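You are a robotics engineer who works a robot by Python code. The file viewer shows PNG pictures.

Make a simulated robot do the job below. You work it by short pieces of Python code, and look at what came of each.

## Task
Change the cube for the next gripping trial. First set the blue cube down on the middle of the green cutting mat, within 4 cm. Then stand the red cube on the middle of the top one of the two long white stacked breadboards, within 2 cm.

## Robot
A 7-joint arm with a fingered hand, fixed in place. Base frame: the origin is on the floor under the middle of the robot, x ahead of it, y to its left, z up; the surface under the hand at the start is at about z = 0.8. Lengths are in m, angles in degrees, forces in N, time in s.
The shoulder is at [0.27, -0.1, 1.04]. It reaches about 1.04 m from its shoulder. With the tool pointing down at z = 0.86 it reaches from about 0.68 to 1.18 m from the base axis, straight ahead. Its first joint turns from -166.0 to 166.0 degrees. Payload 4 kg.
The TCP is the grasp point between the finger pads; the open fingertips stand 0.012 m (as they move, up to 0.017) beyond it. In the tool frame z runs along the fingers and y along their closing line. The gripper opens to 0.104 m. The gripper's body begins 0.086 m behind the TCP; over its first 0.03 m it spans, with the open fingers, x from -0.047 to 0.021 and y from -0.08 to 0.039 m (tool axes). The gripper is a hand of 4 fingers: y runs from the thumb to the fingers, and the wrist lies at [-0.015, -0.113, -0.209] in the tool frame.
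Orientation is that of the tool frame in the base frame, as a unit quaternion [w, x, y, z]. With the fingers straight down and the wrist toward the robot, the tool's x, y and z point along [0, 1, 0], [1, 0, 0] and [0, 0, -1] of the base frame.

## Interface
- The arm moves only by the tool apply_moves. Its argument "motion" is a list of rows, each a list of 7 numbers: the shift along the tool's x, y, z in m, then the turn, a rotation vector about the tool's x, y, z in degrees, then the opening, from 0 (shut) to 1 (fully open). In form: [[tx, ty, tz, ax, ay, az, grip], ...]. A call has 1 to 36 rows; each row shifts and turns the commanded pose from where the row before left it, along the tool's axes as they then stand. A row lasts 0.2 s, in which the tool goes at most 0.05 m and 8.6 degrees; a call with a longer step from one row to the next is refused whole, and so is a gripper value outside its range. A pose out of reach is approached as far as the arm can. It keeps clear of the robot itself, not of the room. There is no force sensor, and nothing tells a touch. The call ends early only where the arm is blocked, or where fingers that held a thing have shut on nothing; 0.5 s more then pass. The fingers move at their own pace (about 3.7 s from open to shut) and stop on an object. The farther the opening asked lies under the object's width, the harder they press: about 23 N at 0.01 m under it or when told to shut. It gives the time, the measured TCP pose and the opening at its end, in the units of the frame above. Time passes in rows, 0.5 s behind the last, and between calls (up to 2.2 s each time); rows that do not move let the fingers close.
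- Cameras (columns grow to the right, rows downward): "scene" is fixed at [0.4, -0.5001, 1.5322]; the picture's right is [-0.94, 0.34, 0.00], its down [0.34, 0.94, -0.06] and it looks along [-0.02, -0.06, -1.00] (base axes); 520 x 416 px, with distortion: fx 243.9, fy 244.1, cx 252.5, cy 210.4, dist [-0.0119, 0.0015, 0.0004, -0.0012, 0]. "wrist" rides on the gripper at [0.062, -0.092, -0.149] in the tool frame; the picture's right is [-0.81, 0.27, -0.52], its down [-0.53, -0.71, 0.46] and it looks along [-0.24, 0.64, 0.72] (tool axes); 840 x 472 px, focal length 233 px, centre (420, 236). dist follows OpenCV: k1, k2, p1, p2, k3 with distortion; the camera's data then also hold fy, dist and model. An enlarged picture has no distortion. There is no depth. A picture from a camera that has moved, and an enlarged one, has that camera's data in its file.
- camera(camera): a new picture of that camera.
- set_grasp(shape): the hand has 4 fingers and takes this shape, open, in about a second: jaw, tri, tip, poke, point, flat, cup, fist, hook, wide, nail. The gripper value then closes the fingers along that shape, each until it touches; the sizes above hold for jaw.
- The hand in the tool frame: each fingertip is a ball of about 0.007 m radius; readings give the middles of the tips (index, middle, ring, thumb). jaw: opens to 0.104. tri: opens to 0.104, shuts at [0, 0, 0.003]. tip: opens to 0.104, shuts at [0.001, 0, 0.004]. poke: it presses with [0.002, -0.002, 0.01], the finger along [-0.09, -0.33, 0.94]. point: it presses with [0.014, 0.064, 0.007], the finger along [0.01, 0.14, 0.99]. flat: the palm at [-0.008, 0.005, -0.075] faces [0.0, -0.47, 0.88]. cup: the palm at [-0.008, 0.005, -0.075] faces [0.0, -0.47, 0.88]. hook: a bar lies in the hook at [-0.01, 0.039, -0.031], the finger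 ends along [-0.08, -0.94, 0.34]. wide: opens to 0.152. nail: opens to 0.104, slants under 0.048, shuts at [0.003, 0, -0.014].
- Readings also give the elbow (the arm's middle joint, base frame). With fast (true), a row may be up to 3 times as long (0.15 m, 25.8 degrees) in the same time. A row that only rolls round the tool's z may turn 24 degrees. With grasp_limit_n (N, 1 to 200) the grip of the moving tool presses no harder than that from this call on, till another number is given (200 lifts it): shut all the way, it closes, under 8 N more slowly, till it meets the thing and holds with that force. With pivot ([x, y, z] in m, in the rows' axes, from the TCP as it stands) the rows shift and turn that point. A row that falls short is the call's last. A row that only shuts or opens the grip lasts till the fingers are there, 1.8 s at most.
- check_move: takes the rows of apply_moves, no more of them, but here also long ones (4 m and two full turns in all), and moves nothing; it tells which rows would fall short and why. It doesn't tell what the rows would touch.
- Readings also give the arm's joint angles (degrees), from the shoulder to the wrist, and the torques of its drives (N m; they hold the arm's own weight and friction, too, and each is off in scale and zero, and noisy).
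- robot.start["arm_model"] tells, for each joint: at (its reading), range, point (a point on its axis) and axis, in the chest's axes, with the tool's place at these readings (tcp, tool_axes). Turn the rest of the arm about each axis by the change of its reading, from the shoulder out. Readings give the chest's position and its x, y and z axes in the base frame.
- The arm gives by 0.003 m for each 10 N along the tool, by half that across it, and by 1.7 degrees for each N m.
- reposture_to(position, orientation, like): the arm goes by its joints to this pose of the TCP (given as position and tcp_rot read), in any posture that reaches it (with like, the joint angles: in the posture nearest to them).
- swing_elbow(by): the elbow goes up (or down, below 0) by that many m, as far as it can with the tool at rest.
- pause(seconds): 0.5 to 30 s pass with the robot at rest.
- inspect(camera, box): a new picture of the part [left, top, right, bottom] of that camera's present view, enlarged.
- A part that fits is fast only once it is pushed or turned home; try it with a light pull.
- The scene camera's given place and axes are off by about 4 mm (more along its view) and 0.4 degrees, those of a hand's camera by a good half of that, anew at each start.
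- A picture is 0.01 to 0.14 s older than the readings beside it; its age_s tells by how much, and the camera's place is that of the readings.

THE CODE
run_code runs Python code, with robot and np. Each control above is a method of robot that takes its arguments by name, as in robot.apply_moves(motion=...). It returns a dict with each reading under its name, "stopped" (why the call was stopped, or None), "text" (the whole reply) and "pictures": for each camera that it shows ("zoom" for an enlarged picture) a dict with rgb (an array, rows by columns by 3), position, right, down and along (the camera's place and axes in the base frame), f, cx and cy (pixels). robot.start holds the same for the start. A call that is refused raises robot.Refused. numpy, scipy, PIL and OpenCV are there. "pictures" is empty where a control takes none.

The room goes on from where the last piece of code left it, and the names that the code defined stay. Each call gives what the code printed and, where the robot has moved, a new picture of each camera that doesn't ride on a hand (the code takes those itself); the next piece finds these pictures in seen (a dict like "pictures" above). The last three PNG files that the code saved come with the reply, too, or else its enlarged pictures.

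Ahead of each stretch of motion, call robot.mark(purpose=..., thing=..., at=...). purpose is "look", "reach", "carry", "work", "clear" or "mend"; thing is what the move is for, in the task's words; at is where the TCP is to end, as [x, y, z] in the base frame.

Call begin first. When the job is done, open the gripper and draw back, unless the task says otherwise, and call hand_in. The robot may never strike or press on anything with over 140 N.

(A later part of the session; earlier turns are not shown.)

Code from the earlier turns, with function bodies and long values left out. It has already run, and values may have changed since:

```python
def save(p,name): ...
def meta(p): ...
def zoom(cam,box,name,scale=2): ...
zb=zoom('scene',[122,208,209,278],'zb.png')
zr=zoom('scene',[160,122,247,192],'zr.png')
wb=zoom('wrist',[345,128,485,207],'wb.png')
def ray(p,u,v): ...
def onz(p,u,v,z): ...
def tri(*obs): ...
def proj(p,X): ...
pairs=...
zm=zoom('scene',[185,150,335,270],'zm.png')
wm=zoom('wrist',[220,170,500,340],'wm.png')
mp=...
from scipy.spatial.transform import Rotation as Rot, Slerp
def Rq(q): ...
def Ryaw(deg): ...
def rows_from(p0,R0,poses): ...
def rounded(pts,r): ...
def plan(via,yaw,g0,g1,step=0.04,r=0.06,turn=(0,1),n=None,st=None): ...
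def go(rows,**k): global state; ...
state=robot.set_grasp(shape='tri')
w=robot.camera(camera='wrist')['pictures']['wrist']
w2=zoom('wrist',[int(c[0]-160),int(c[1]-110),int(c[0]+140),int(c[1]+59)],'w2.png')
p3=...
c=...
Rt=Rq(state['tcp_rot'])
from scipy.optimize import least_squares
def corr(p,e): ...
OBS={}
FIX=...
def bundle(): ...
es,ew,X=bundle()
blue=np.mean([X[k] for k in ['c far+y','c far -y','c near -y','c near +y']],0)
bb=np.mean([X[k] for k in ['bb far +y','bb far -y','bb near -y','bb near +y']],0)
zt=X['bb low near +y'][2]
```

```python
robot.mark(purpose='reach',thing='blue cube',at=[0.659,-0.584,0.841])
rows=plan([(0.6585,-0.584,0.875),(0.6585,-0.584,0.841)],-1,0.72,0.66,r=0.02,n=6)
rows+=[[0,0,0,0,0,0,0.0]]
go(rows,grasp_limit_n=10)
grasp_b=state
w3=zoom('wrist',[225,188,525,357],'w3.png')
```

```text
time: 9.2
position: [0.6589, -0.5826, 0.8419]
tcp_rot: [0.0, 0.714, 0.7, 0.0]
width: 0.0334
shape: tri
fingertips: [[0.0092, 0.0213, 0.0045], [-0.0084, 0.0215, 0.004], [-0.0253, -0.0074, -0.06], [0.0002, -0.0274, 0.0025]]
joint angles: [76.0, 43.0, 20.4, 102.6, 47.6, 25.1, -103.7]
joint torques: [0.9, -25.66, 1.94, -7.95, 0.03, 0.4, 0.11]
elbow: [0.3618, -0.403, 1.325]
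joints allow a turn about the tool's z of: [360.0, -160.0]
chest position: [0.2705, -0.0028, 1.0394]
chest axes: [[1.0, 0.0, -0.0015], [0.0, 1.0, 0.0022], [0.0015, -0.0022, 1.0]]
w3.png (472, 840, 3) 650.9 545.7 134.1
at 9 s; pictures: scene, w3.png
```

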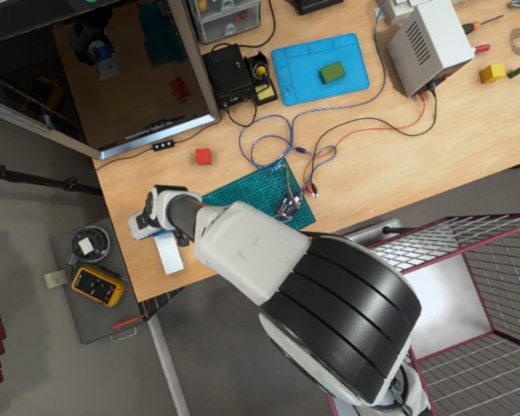

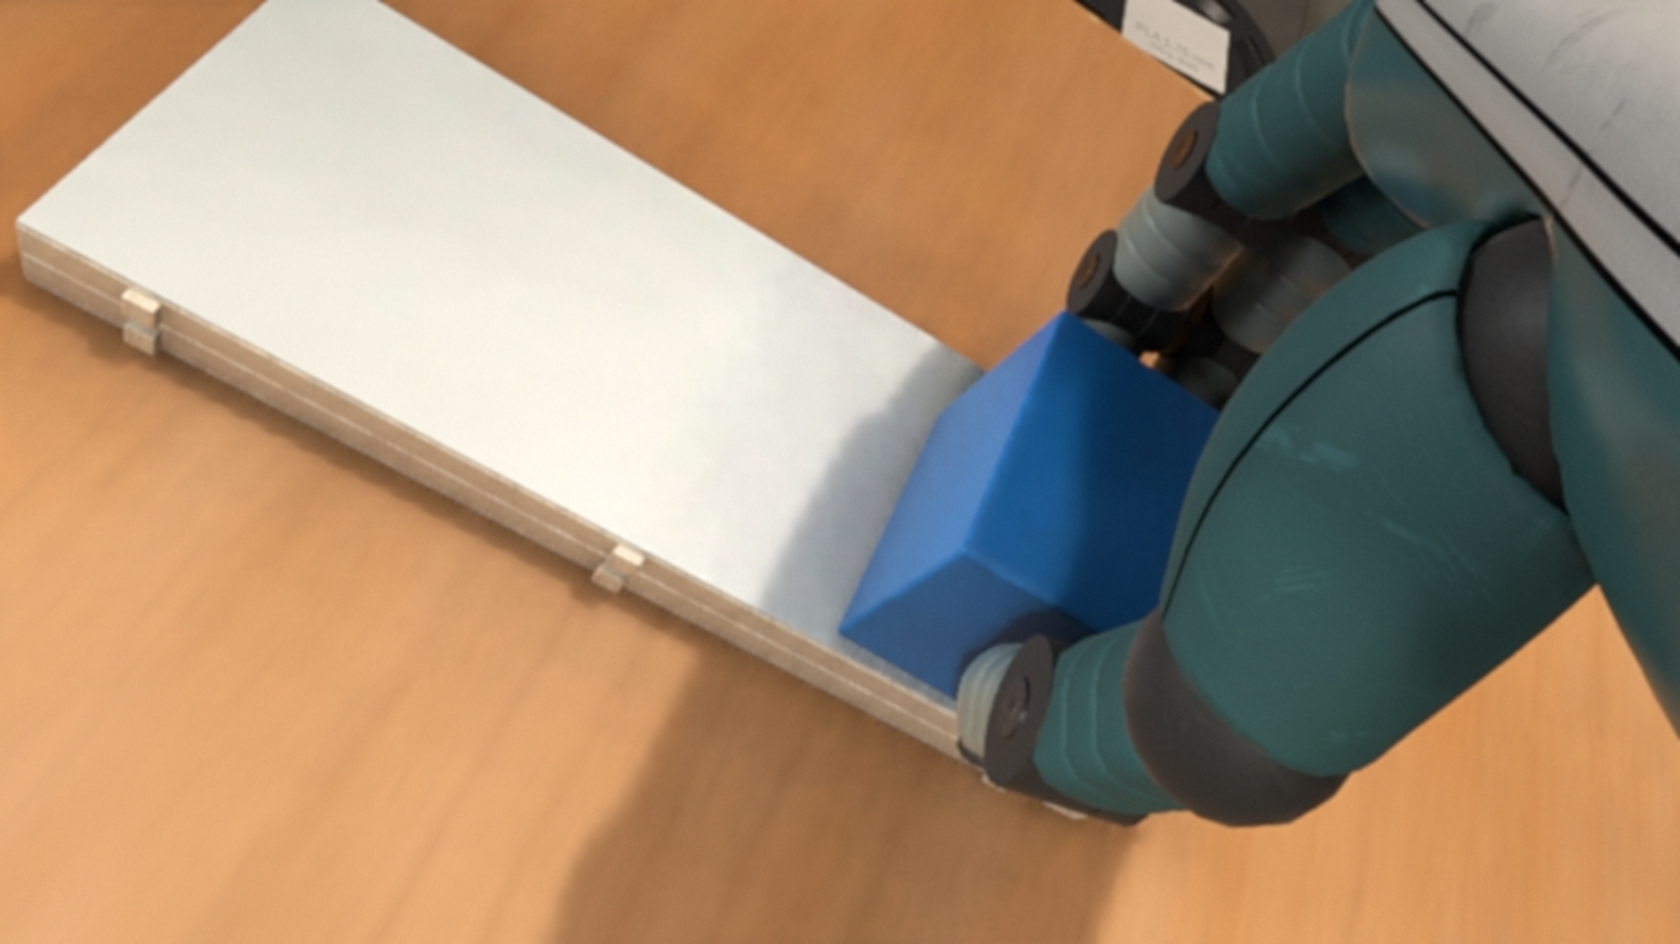

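```python
OBS['bb near +y'].append(('w',w3,(16,220))); OBS['bb low near +y'].append(('w',w3,(22,275)))
OBS['tab mid']=[('s',zb,(647,399)),('w',wb,(754,529)),('w',w2,(568,608)),('w',w3,(628,555))]
es,ew,X=bundle()
print({k:X[k] for k in ['bb near +y','bb low near +y','tab mid','c near +y','c low near +y']})
w3c=corr(w3,ew)
for k,uv in {'c far+y':(1063,311),'c near +y':(964,548),'c low near +y':(839,631)}.items(): print(k,proj(w3c,X[k]),uv,onz(w3c,*uv,X[k][2]),X[k])
```

```text
3.5250175158255295 [-0.0023  0.0003 -0.0026 -0.0005 -0.0049 -0.    ] [-0.001  -0.0008 -0.0009  0.002  -0.0023 -0.0005]
{'bb near +y': array([ 0.6363, -0.451 ,  0.8159]), 'bb low near +y': array([ 0.6365, -0.4507,  0.8006]), 'tab mid': array([ 0.6341, -0.5324,  0.8149]), 'c near +y': array([ 0.6397, -0.564 ,  0.8559]), 'c low near +y': array([ 0.6398, -0.564 ,  0.817 ])}
c far+y [1069.3995  299.1837] (1063, 311) [ 0.6767 -0.5641  0.8556] [ 0.6792 -0.5643  0.8556]
c near +y [979.0173 539.5631] (964, 548) [ 0.6378 -0.5626  0.8559] [ 0.6397 -0.564   0.8559]
c low near +y [854.254  623.0734] (839, 631) [ 0.6378 -0.5624  0.817 ] [ 0.6398 -0.564   0.817 ]
at 9 s; pictures: none, as the robot has not moved
```

```python
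robot.mark(purpose='carry',thing='blue cube',at=[0.382,-0.542,0.828])
p=np.array(state['position'])
go(plan([(p[0],p[1],0.905),(0.382,-0.542,0.905),(0.382,-0.542,0.828)],None,0,0,step=0.035,r=0.06))
w=robot.camera(camera='wrist')['pictures']['wrist']; save(w,'w.png')
w4=zoom('wrist',[225,188,525,357],'w4.png')
```

```text
time: 13.0
position: [0.3814, -0.5415, 0.8276]
tcp_rot: [-0.001, 0.714, 0.7, -0.001]
width: 0.0335
shape: tri
fingertips: [[0.0092, 0.0213, 0.0045], [-0.0084, 0.0215, 0.004], [-0.0254, -0.0053, -0.0651], [0.0002, -0.0274, 0.0025]]
joint angles: [107.0, 35.4, 20.0, 123.3, 51.4, 33.5, -135.6]
joint torques: [1.41, -21.47, 1.37, -5.17, 0.1, 0.7, 0.08]
elbow: [0.2014, -0.3684, 1.3642]
joints allow a turn about the tool's z of: [20.0, -170.0]
chest position: [0.2701, -0.0027, 1.0395]
chest axes: [[1.0, 0.0, -0.0012], [0.0, 1.0, 0.0021], [0.0012, -0.0021, 1.0]]
w4.png (472, 840, 3) 650.9 545.7 134.1
at 13 s; pictures: scene, w.png, w4.png
```

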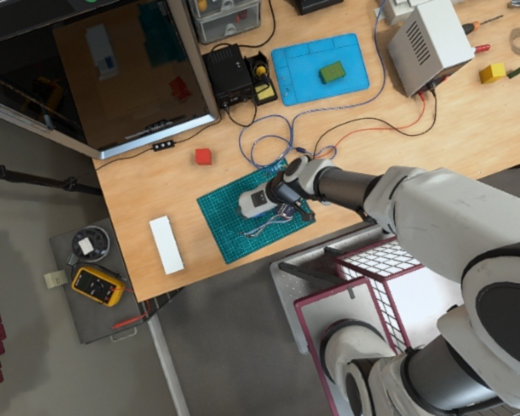

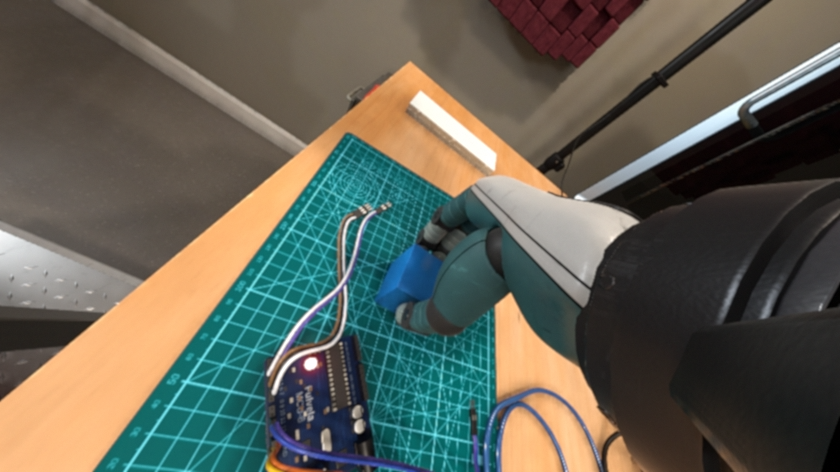

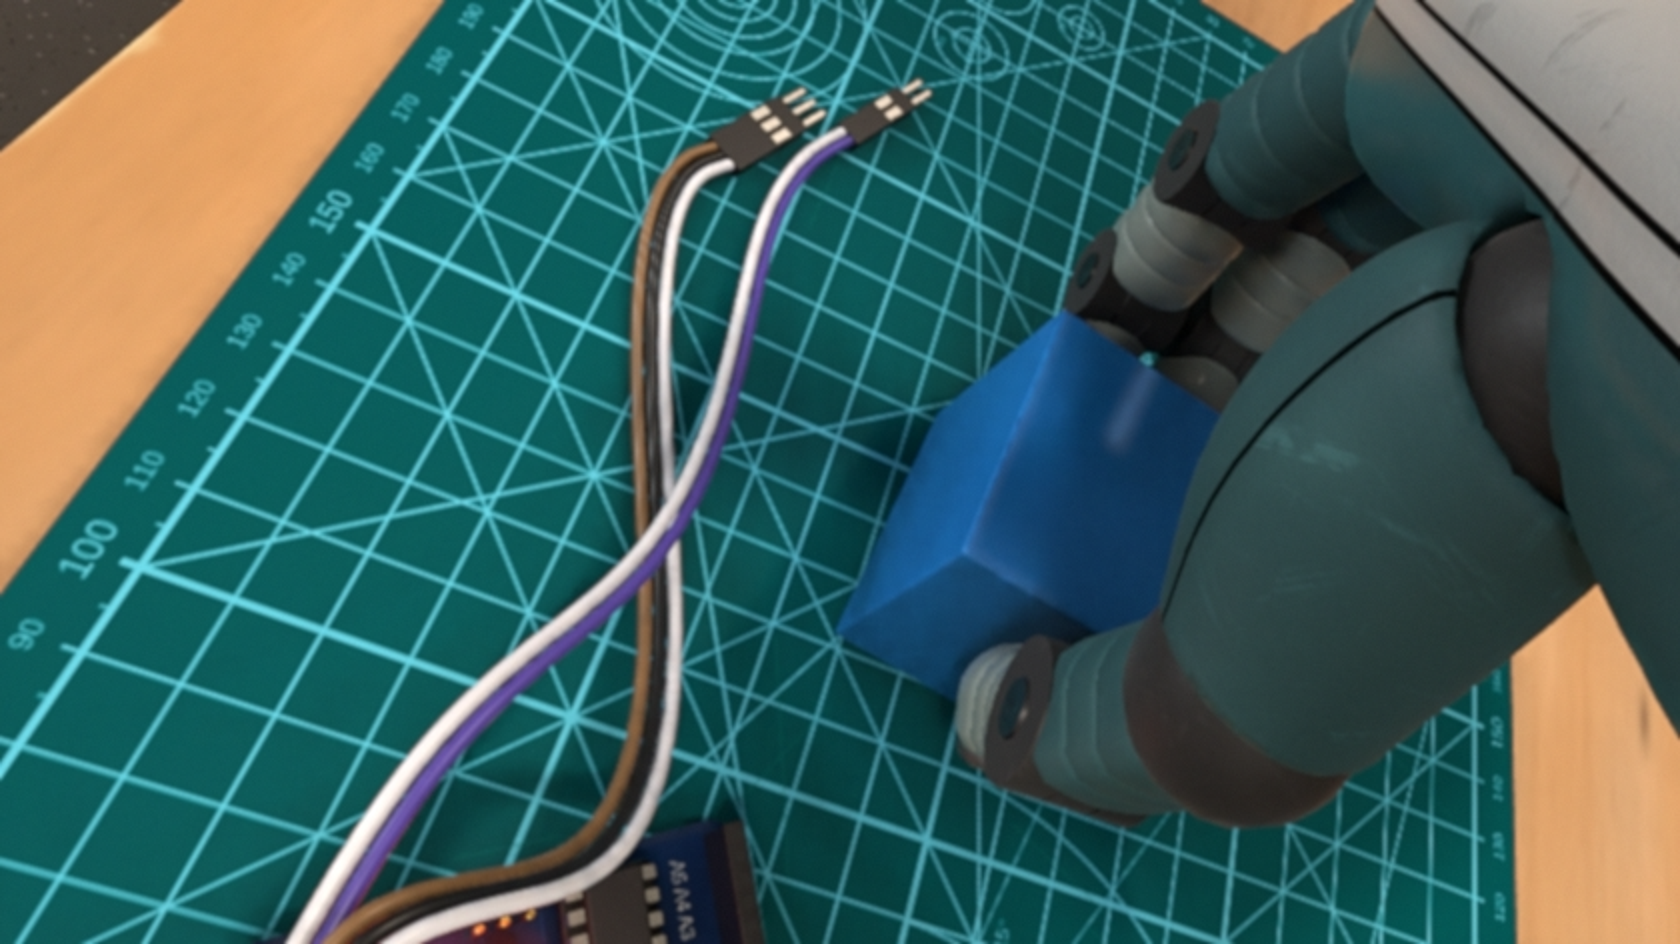

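```python
w4c=corr(w4,ew)
for z in (0.800,0.802,0.804):
    P=[onz(w4c,*uv,z) for uv in [(138,568),(372,232),(572,716),(924,838)]]
    print(z,[np.linalg.norm(P[0]-q) for q in P[1:]],'mid',P[3]+(P[1]-P[0])*0.8, 'corner',onz(w4c,839,633,z))
print(w4c['position'],w3c['position'])
zb2=zoom('scene',[122,208,209,278],'zb2.png')
print(robot.check_move(motion=plan([(0.382,-0.542,0.90),(0.472,-0.735,0.90),(0.474,-0.741,0.88)],-18,0.6,0.66))['text'])
```

```text
0.8 [np.float64(0.050295446511873565), np.float64(0.05044427528203793), np.float64(0.10034838136565254)] mid [ 0.3823 -0.5396  0.8   ] corner [ 0.3622 -0.521   0.8   ]
0.802 [np.float64(0.04972636568729044), np.float64(0.04987351049588131), np.float64(0.0992129636773005)] mid [ 0.3812 -0.5389  0.802 ] corner [ 0.3614 -0.5205  0.802 ]
0.804 [np.float64(0.04915728486270736), np.float64(0.049302745709724746), np.float64(0.0980775459889484)] mid [ 0.3802 -0.5382  0.804 ] corner [ 0.3606 -0.52    0.804 ]
[ 0.2906 -0.4769  0.9768] [ 0.5669 -0.5187  0.9906]
zb2.png (417, 520, 3) 1453.1 779.1 14.1
every row is in reach
fingertips at the last pose, as now bent (base frame): [[0.497, -0.74, 0.876], [0.492, -0.756, 0.876], [0.461, -0.764, 0.945], [0.447, -0.733, 0.877]]
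at 13 s; pictures: scene, zb2.png
```

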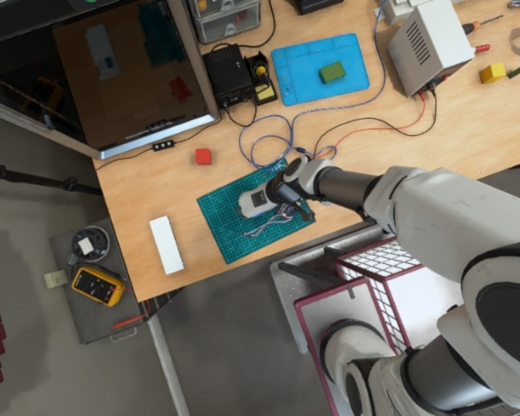

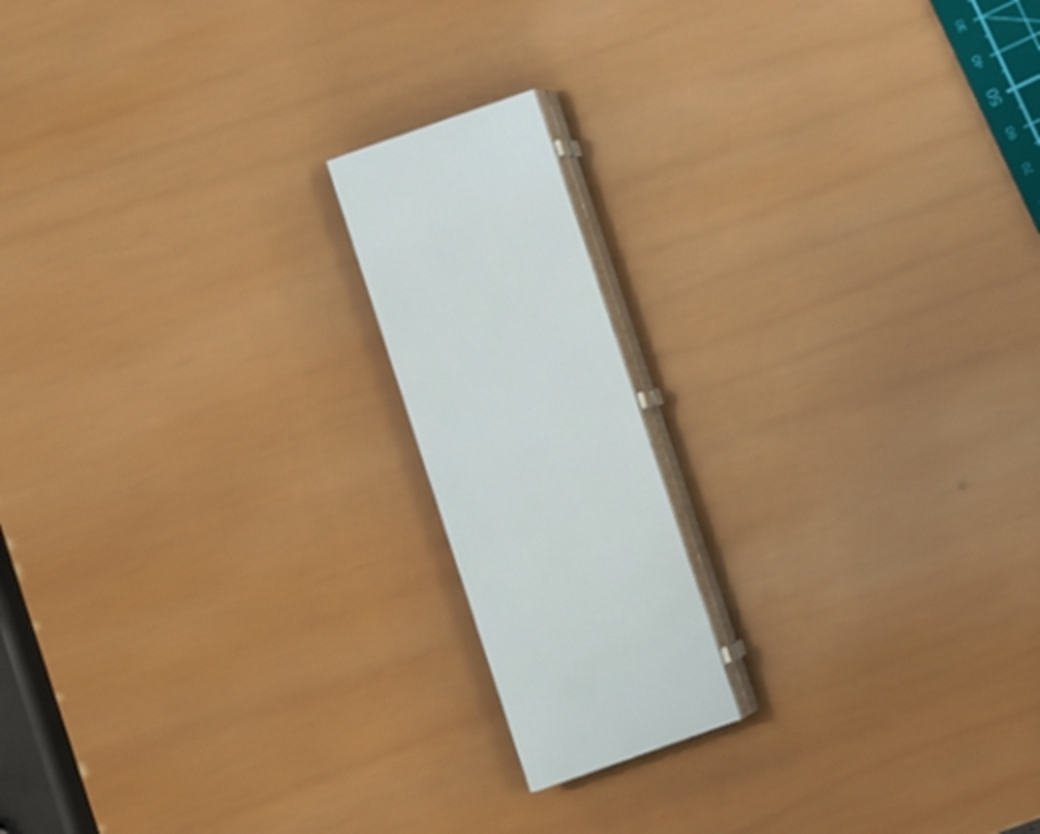

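```python
robot.mark(purpose='clear',thing='blue cube',at=[0.382,-0.542,0.827])
go([[0,0,0.001,0,0,0,0],[0,0,0,0,0,0,0.58]])
robot.mark(purpose='reach',thing='red cube',at=[0.475,-0.742,0.825])
p=np.array(state['position'])
go(plan([(p[0],p[1],0.905),(0.474,-0.741,0.905),(0.474,-0.741,0.875)],-18,0.58,0.66,step=0.035,r=0.04,turn=(0.2,0.9)))
w=robot.camera(camera='wrist')['pictures']['wrist']; save(w,'w.png')
w5=zoom('wrist',[265,208,565,377],'w5.png')
```

```text
time: 14.4
position: [0.3818, -0.5415, 0.8285]
tcp_rot: [-0.001, 0.714, 0.7, -0.002]
width: 0.0626
shape: tri
fingertips: [[0.009, 0.0375, 0.0035], [-0.009, 0.0381, 0.0042], [-0.025, -0.0077, -0.0558], [-0.0001, -0.0389, 0.0027]]
joint angles: [107.0, 35.5, 20.0, 123.2, 51.3, 33.5, -135.6]
joint torques: [1.18, -21.18, 1.2, -5.09, 0.02, 0.77, 0.03]
elbow: [0.2018, -0.3695, 1.3659]
joints allow a turn about the tool's z of: [20.0, -170.0]
chest position: [0.2701, -0.0027, 1.0395]
chest axes: [[1.0, 0.0, -0.0012], [0.0, 1.0, 0.0021], [0.0012, -0.0021, 1.0]]
time: 17.4
position: [0.4722, -0.7427, 0.8737]
tcp_rot: [-0.001, 0.81, 0.587, 0.001]
width: 0.0666
shape: tri
fingertips: [[0.0075, 0.0404, 0.0044], [-0.0091, 0.0393, 0.0041], [-0.0246, -0.0071, -0.0563], [-0.0001, -0.0389, 0.0027]]
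joint angles: [89.0, 44.9, 10.8, 89.1, 44.2, 37.8, -97.8]
joint torques: [1.5, -28.54, 0.55, -8.78, 0.19, 0.12, -0.03]
elbow: [0.2838, -0.426, 1.3113]
joints allow a turn about the tool's z of: [230.0, -130.0]
chest position: [0.2714, -0.0031, 1.0389]
chest axes: [[1.0, 0.0001, -0.0013], [-0.0001, 1.0, 0.0025], [0.0013, -0.0025, 1.0]]
w5.png (472, 840, 3) 650.9 434.0 78.2
at 17 s; pictures: scene, w.png, w5.png
```

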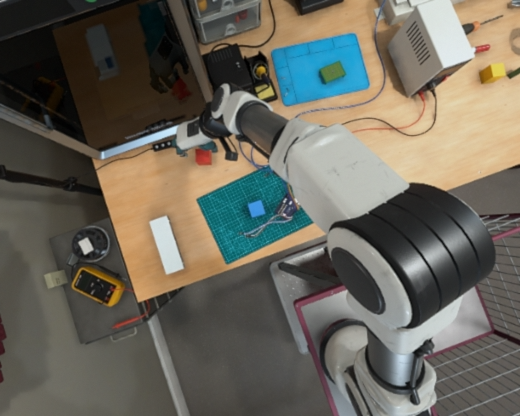

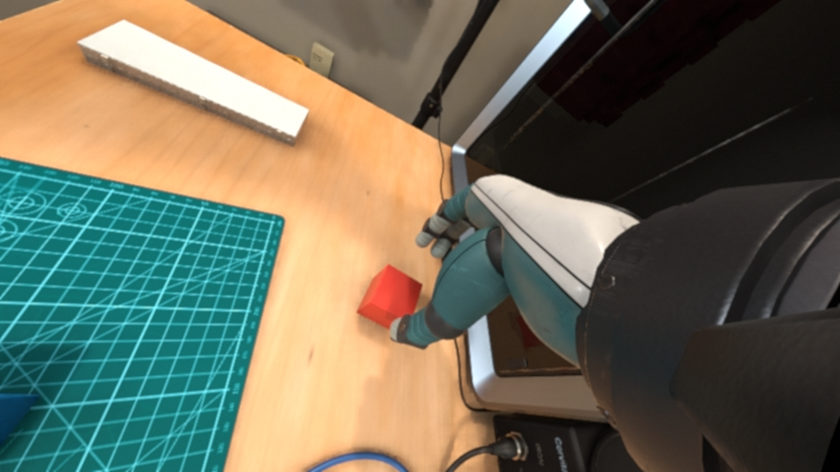

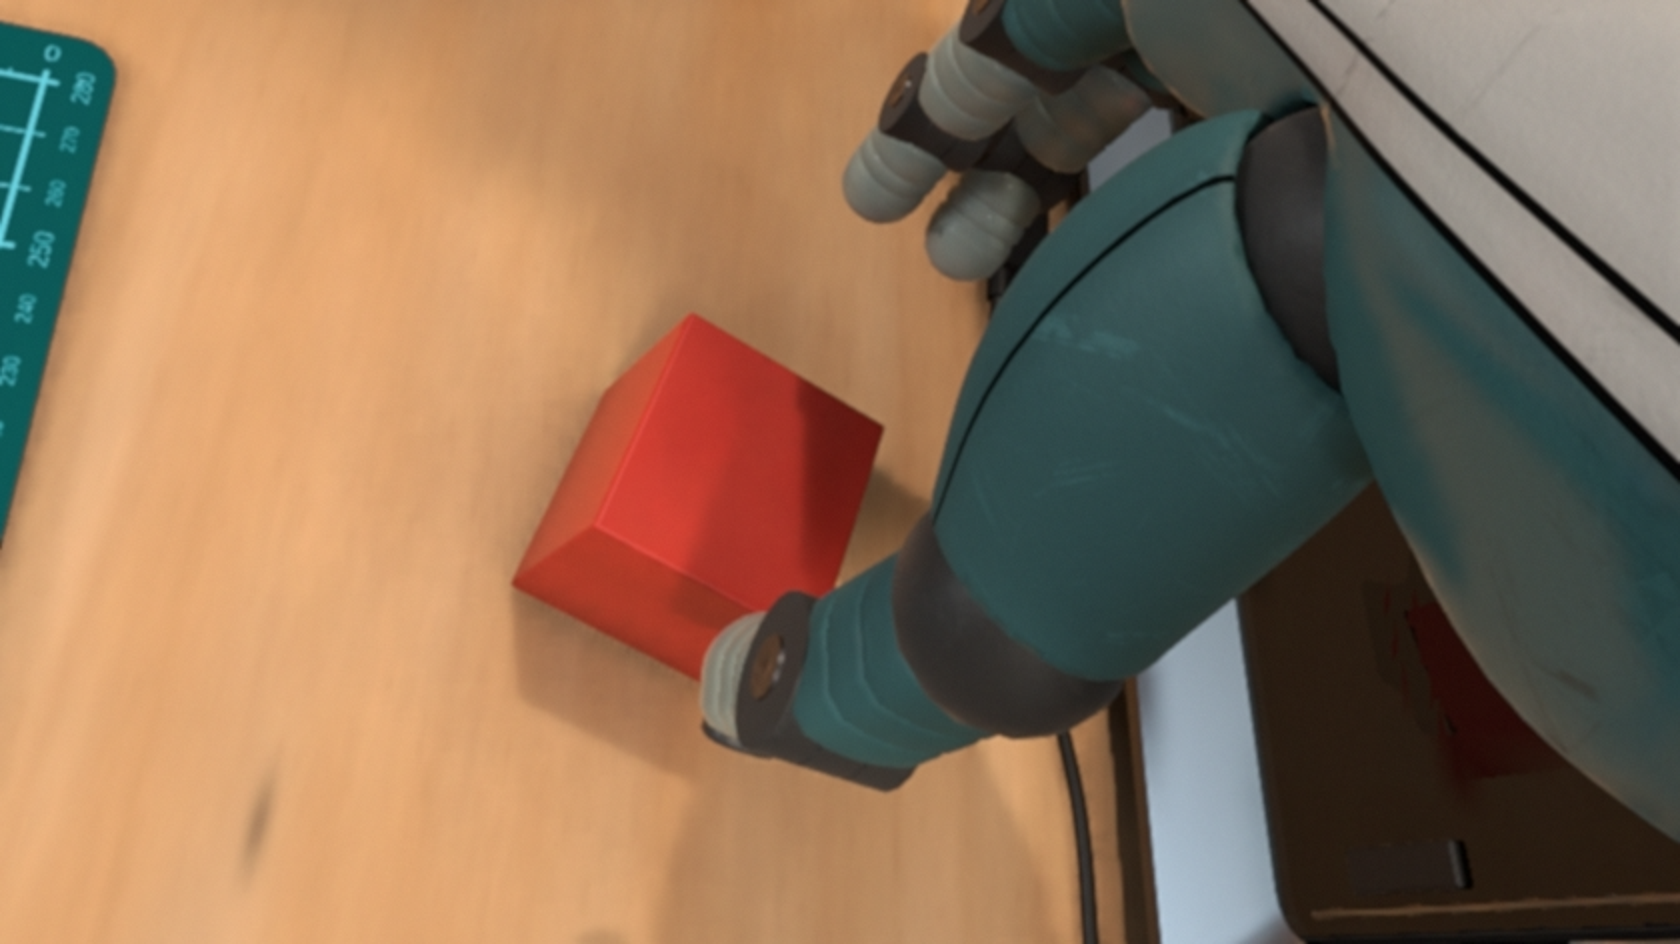

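```python
w5c=corr(w5,ew); zrc=corr(zr,es)
for a,b in [((427,479),(693,313)),((425,321),(885,427)),((589,475),(596,524)),((617,514),(512,583))]: print(*tri((zrc,*a),(w5c,*b)))
P=np.array([onz(w5c,*b,0.839) for b in [(693,313),(885,427),(596,524)]]);print(P,(P[1]+P[2])/2,np.degrees(np.arctan2(*(P[0]-P[2])[[1,0]])))
```

```text
[ 0.4987 -0.729   0.8403] [0.0008, 0.0008]
[ 0.486  -0.7652  0.8422] [0.0007, 0.0007]
[ 0.4612 -0.7162  0.8418] [0.0009, 0.0009]
[ 0.4614 -0.7167  0.8017] [0.0009, 0.0009]
[[ 0.4993 -0.7303  0.839 ]
 [ 0.4871 -0.7678  0.839 ]
 [ 0.462  -0.7181  0.839 ]] [ 0.4745 -0.743   0.839 ] -18.136639898589287
at 17 s; pictures: none, as the robot has not moved
```

```python
robot.mark(purpose='reach',thing='red cube',at=[0.475,-0.743,0.825])
rows=plan([(0.475,-0.743,0.855),(0.475,-0.743,0.825)],None,0.66,0.66,r=0.015,n=5)+[[0,0,0,0,0,0,0.0]]
go(rows,grasp_limit_n=10)
grasp_r=state
w6=zoom('wrist',[225,188,525,357],'w6.png')
```

```text
time: 21.3
position: [0.4751, -0.7407, 0.8237]
tcp_rot: [-0.001, 0.81, 0.587, 0.001]
width: 0.0328
shape: tri
fingertips: [[0.0085, 0.0211, 0.0037], [-0.0088, 0.0207, 0.0042], [-0.0256, -0.0065, -0.0607], [-0.0002, -0.029, 0.0041]]
joint angles: [90.2, 49.4, 13.0, 89.5, 45.8, 33.6, -102.0]
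joint torques: [1.34, -28.43, 1.47, -8.61, 0.16, 0.35, 0.06]
elbow: [0.2776, -0.4519, 1.284]
joints allow a turn about the tool's z of: [360.0, -130.0]
chest position: [0.2714, -0.0031, 1.039]
chest axes: [[1.0, 0.0, -0.0013], [0.0, 1.0, 0.0025], [0.0013, -0.0025, 1.0]]
w6.png (472, 840, 3) 650.9 545.7 134.1
at 21 s; pictures: scene, w6.png
```

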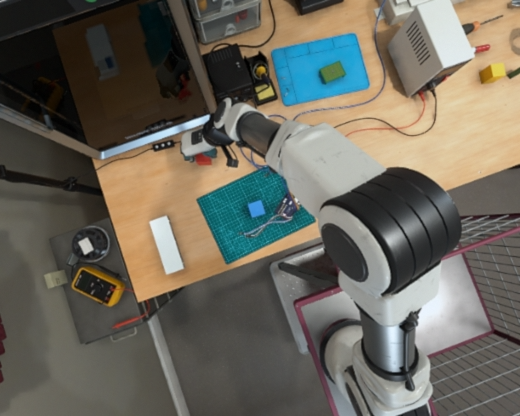

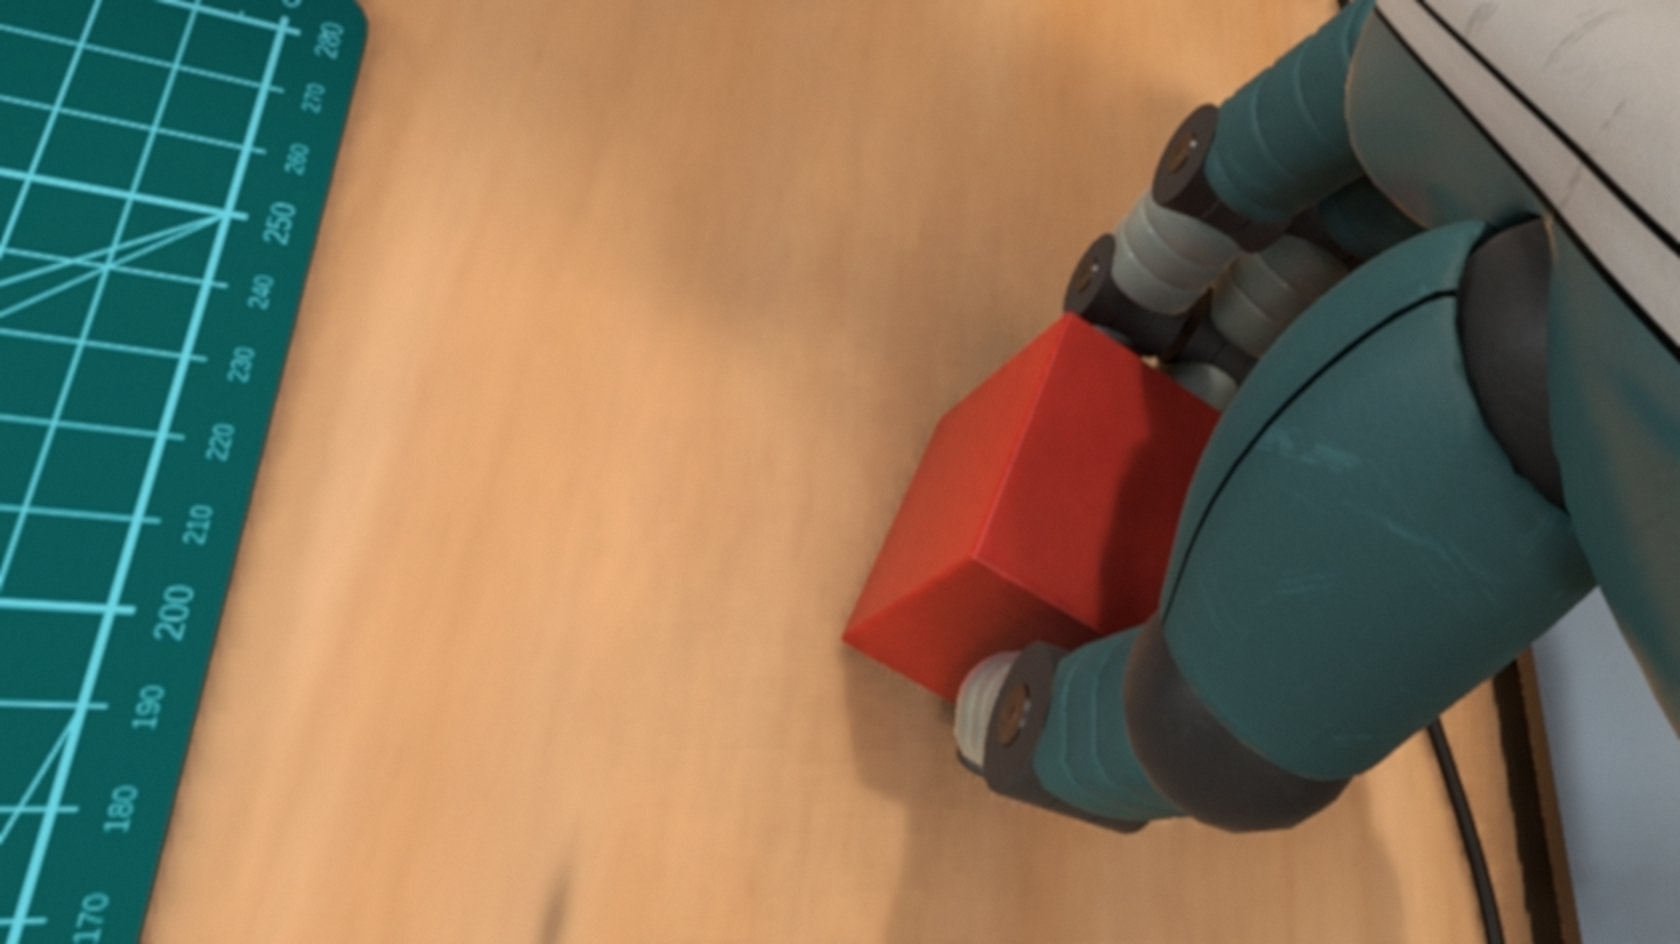

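```python
robot.mark(purpose='carry',thing='red cube',at=[0.665,-0.5325,0.840])
p=np.array(state['position'])
go(plan([(p[0],p[1]+0.003,0.895),(0.665,-0.5322,0.895),(0.665,-0.5322,0.840)],-0.5,0,0,step=0.033,r=0.05,turn=(0.15,0.8)))
w7=zoom('wrist',[265,188,565,400],'w7.png')
zb3=zoom('scene',[122,208,209,278],'zb3.png')
```

```text
time: 25.1
position: [0.6646, -0.5335, 0.8423]
tcp_rot: [-0.001, 0.712, 0.703, 0.0]
width: 0.033
shape: tri
fingertips: [[0.0085, 0.0211, 0.0037], [-0.0088, 0.0207, 0.0042], [-0.0254, -0.0035, -0.065], [-0.0002, -0.029, 0.0041]]
joint angles: [77.6, 40.7, 26.0, 109.9, 50.8, 19.1, -106.2]
joint torques: [0.72, -23.78, 2.43, -7.48, 0.02, 0.31, 0.06]
elbow: [0.3501, -0.3937, 1.3358]
joints allow a turn about the tool's z of: [360.0, -170.0]
chest position: [0.2716, -0.0027, 1.0389]
chest axes: [[1.0, 0.0001, -0.0015], [-0.0001, 1.0, 0.0022], [0.0015, -0.0022, 1.0]]
w7.png (472, 840, 3) 518.9 431.1 106.9
zb3.png (417, 520, 3) 1453.1 779.1 14.1
at 25 s; pictures: scene, w7.png, zb3.png
```

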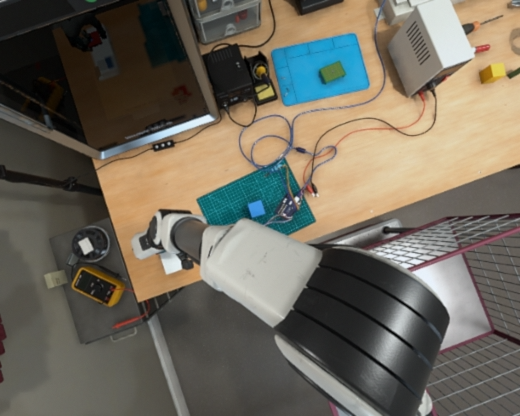

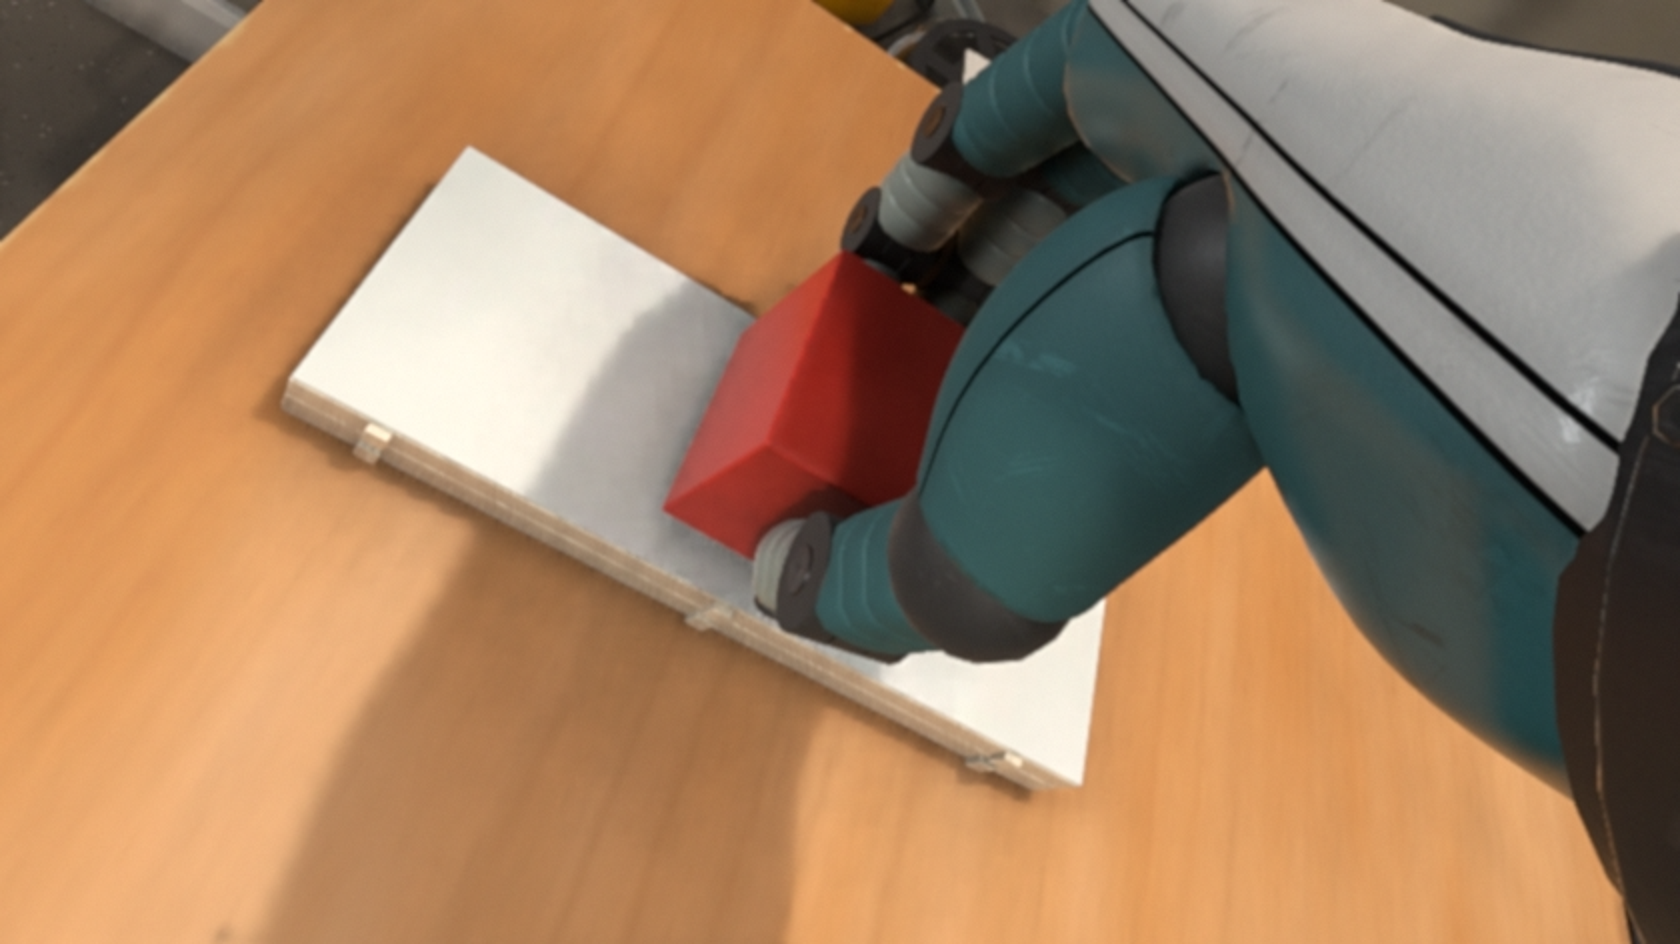

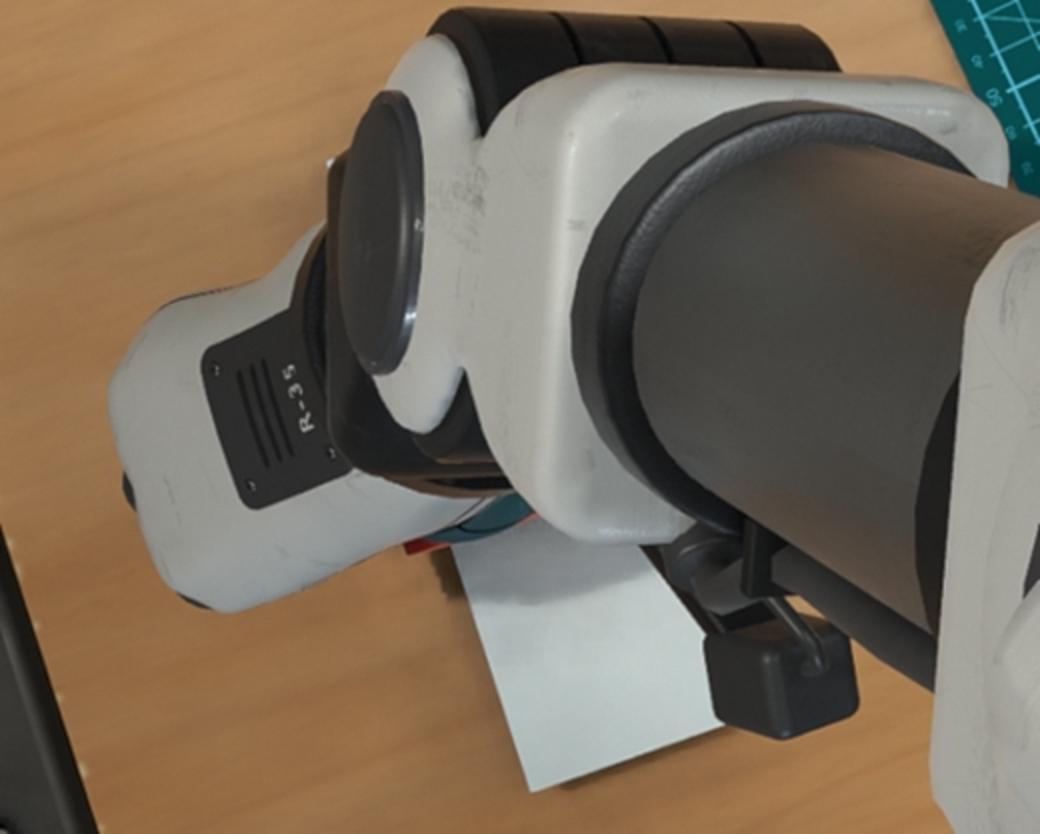

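```python
w7c=corr(w7,ew); w6c=corr(w6,ew)
for z in (0.814,0.816,0.818):
    P=np.array([onz(w7c,*uv,z) for uv in [(469,146),(290,377),(1082,785)]])
    print(z,np.linalg.norm(P[0]-P[1]),np.linalg.norm(P[2]-P[1]),'mid',(P[0]+P[2])/2,'cube',onz(w7c,663,508,z)+[.0195,-.0195,0])
print(np.linalg.norm(X['bb near +y']-X['bb near -y']))
c=Rq(grasp_r['tcp_rot']).inv().apply(onz(w6c,842,638,0.8005)-grasp_r['position']); q=Rq(state['tcp_rot']).apply(c)+state['position']; print(c,q,proj(w7c,q))
```

```text
0.814 0.05476177740811311 0.16547946738331218 mid [ 0.6638 -0.5339  0.814 ] cube [ 0.6657 -0.535   0.814 ]
0.816 0.05414909262374562 0.1636280528275826 mid [ 0.6628 -0.5332  0.816 ] cube [ 0.6649 -0.5345  0.816 ]
0.818 0.05353640783937814 0.16177663827185323 mid [ 0.6618 -0.5325  0.818 ] cube [ 0.6641 -0.534   0.818 ]
0.16305823325993332
[ 0.0196 -0.0199  0.0233] [ 0.645  -0.5136  0.8191] [661.3905 502.0802]
at 25 s; pictures: none, as the robot has not moved
```

```python
robot.mark(purpose='clear',thing='red cube',at=[0.62,-0.55,0.99])
p=np.array(state['position'])-[0,0,0.002]
rows=[[0,0,0.002,0,0,0,0],[0,0,0,0,0,0,0.62]]
go(rows)
p=np.array(state['position'])
go(plan([(p[0],p[1],0.93),(0.62,-0.55,0.99)],None,0.62,1.0,step=0.033,r=0.04))
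w8=zoom('wrist',[200,188,500,357],'w8.png')
zm2=zoom('scene',[185,150,335,270],'zm2.png')
zb4=zoom('scene',[122,208,209,278],'zb4.png')
```

```text
time: 26.4
position: [0.6645, -0.5339, 0.8409]
tcp_rot: [-0.001, 0.712, 0.703, 0.0]
width: 0.0671
shape: tri
fingertips: [[0.0088, 0.0388, 0.0047], [-0.0078, 0.0392, 0.0039], [-0.0248, -0.0061, -0.0557], [0.0002, -0.0402, 0.0026]]
joint angles: [77.9, 41.0, 26.2, 110.0, 50.9, 18.9, -106.5]
joint torques: [1.23, -23.92, 2.36, -7.08, 0.02, 0.37, 0.04]
elbow: [0.3517, -0.3941, 1.3368]
joints allow a turn about the tool's z of: [360.0, -170.0]
chest position: [0.2716, -0.0027, 1.0389]
chest axes: [[1.0, 0.0, -0.0015], [0.0, 1.0, 0.0021], [0.0015, -0.0021, 1.0]]
time: 28.4
position: [0.6218, -0.5511, 0.9887]
tcp_rot: [-0.001, 0.712, 0.703, 0.0]
width: 0.0981
shape: tri
fingertips: [[0.0087, 0.0542, 0.0036], [-0.0083, 0.0591, 0.0042], [-0.0248, -0.0061, -0.0557], [0.0004, -0.06, 0.0017]]
joint angles: [75.8, 24.2, 16.3, 106.9, 43.1, 38.8, -92.9]
joint torques: [0.87, -21.39, 0.11, -9.82, 0.17, 0.24, 0.08]
elbow: [0.3325, -0.301, 1.4095]
joints allow a turn about the tool's z of: [250.0, -160.0]
chest position: [0.2721, -0.0024, 1.0382]
chest axes: [[1.0, 0.0001, -0.0015], [-0.0001, 1.0, 0.0019], [0.0015, -0.0019, 1.0]]
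w8.png (472, 840, 3) 650.9 615.5 134.1
zm2.png (417, 520, 3) 843.2 233.5 210.0
zb4.png (417, 520, 3) 1453.1 779.1 14.1
at 28 s; pictures: scene, w8.png, zm2.png, zb4.png
```

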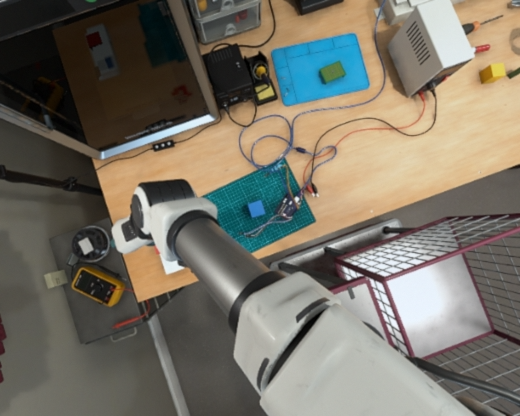

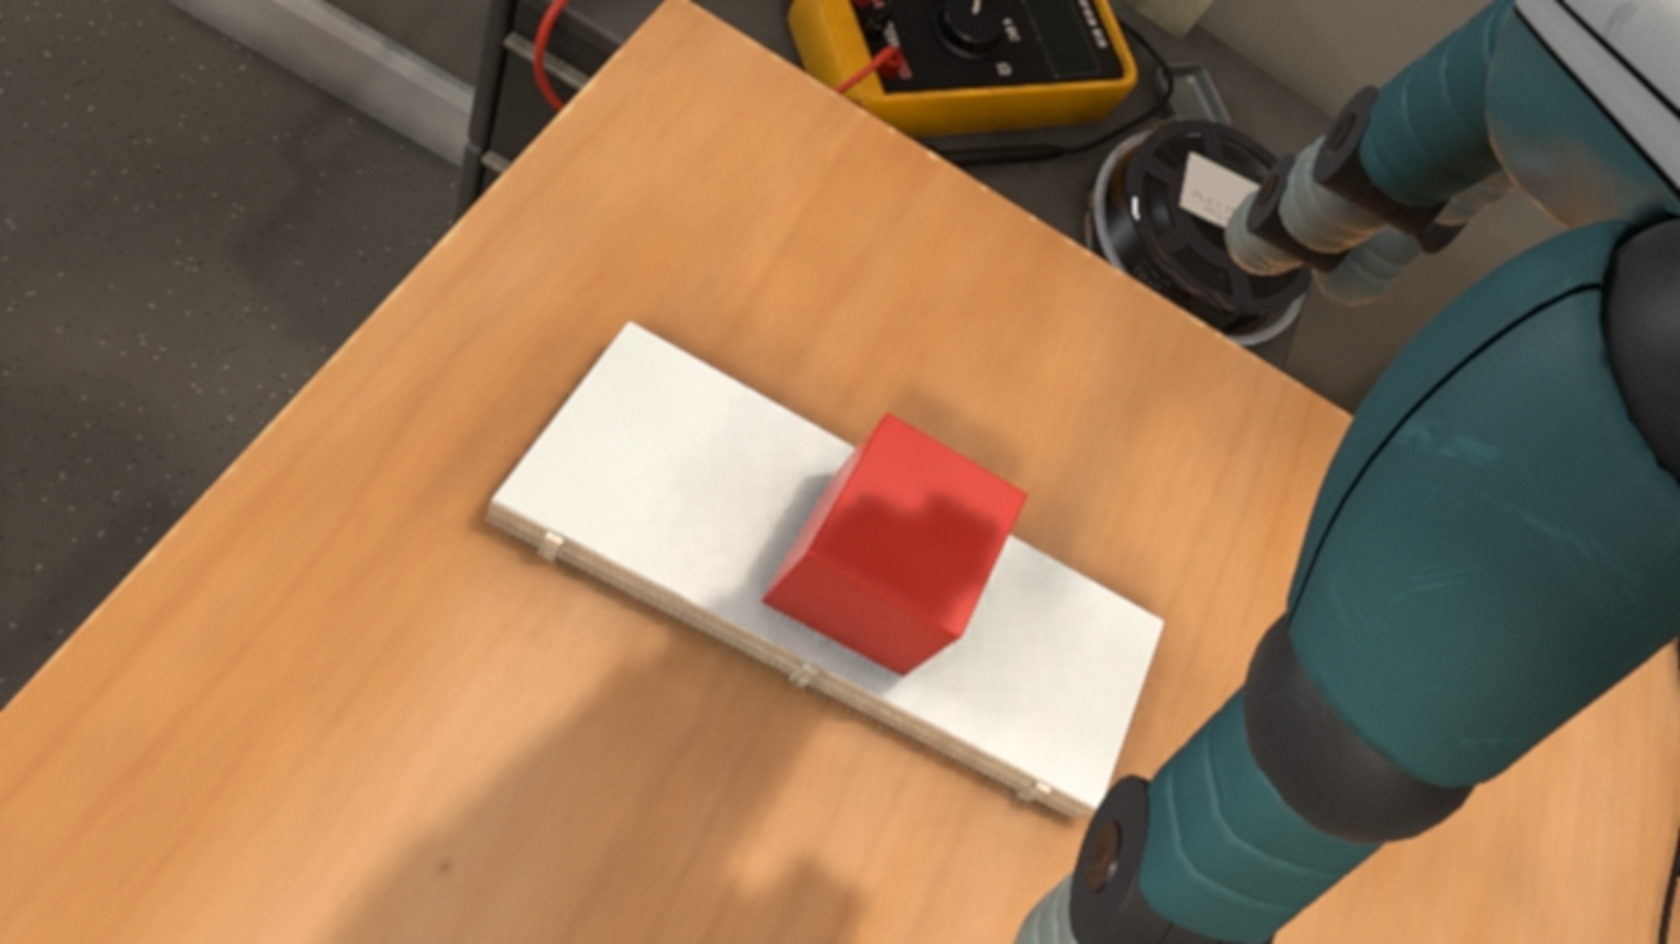

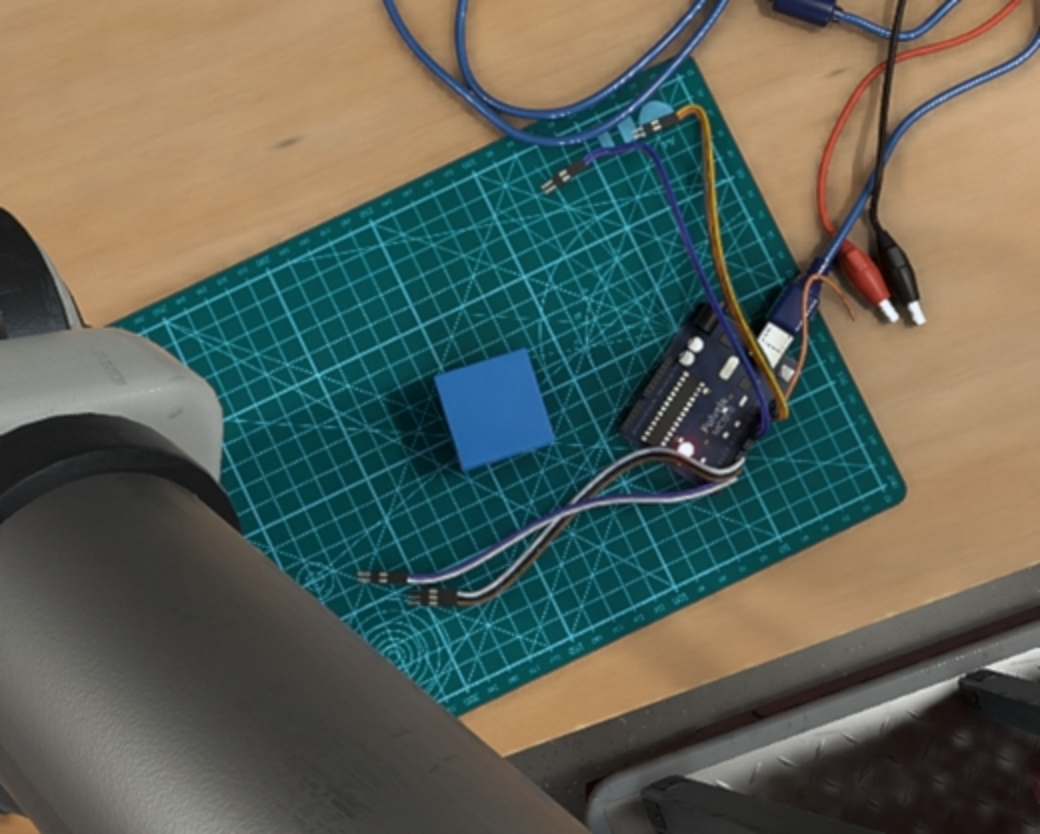

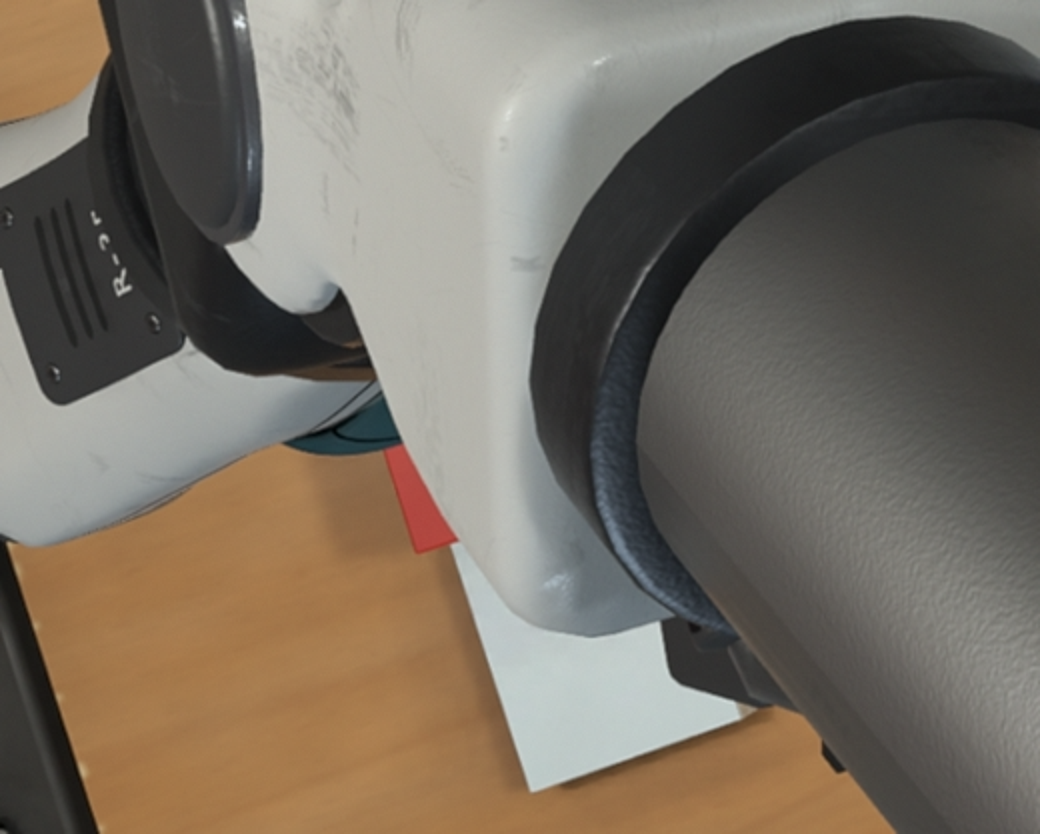

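```python
a=corr(w8,ew); m=corr(zm2,es)
print('red offset',np.mean([onz(a,*u,.855) for u in [(888,412),(1027,494),(960,637),(810,550)]],0)-np.mean([onz(a,*u,.816) for u in [(492,498),(1164,623)]],0))
print('blue offset',np.mean([onz(m,*u,.841) for u in [(434,376),(526,349),(554,441),(463,469)]],0)-np.mean([onz(m,*u,.802) for u in [(101,346),(887,487)]],0))
```

```text
red offset [ 0.0002 -0.0015  0.039 ]
blue offset [-0.0005 -0.0005  0.039 ]
at 28 s; pictures: none, as the robot has not moved
```

Request:
hand_in()

```text
Handed in.
```

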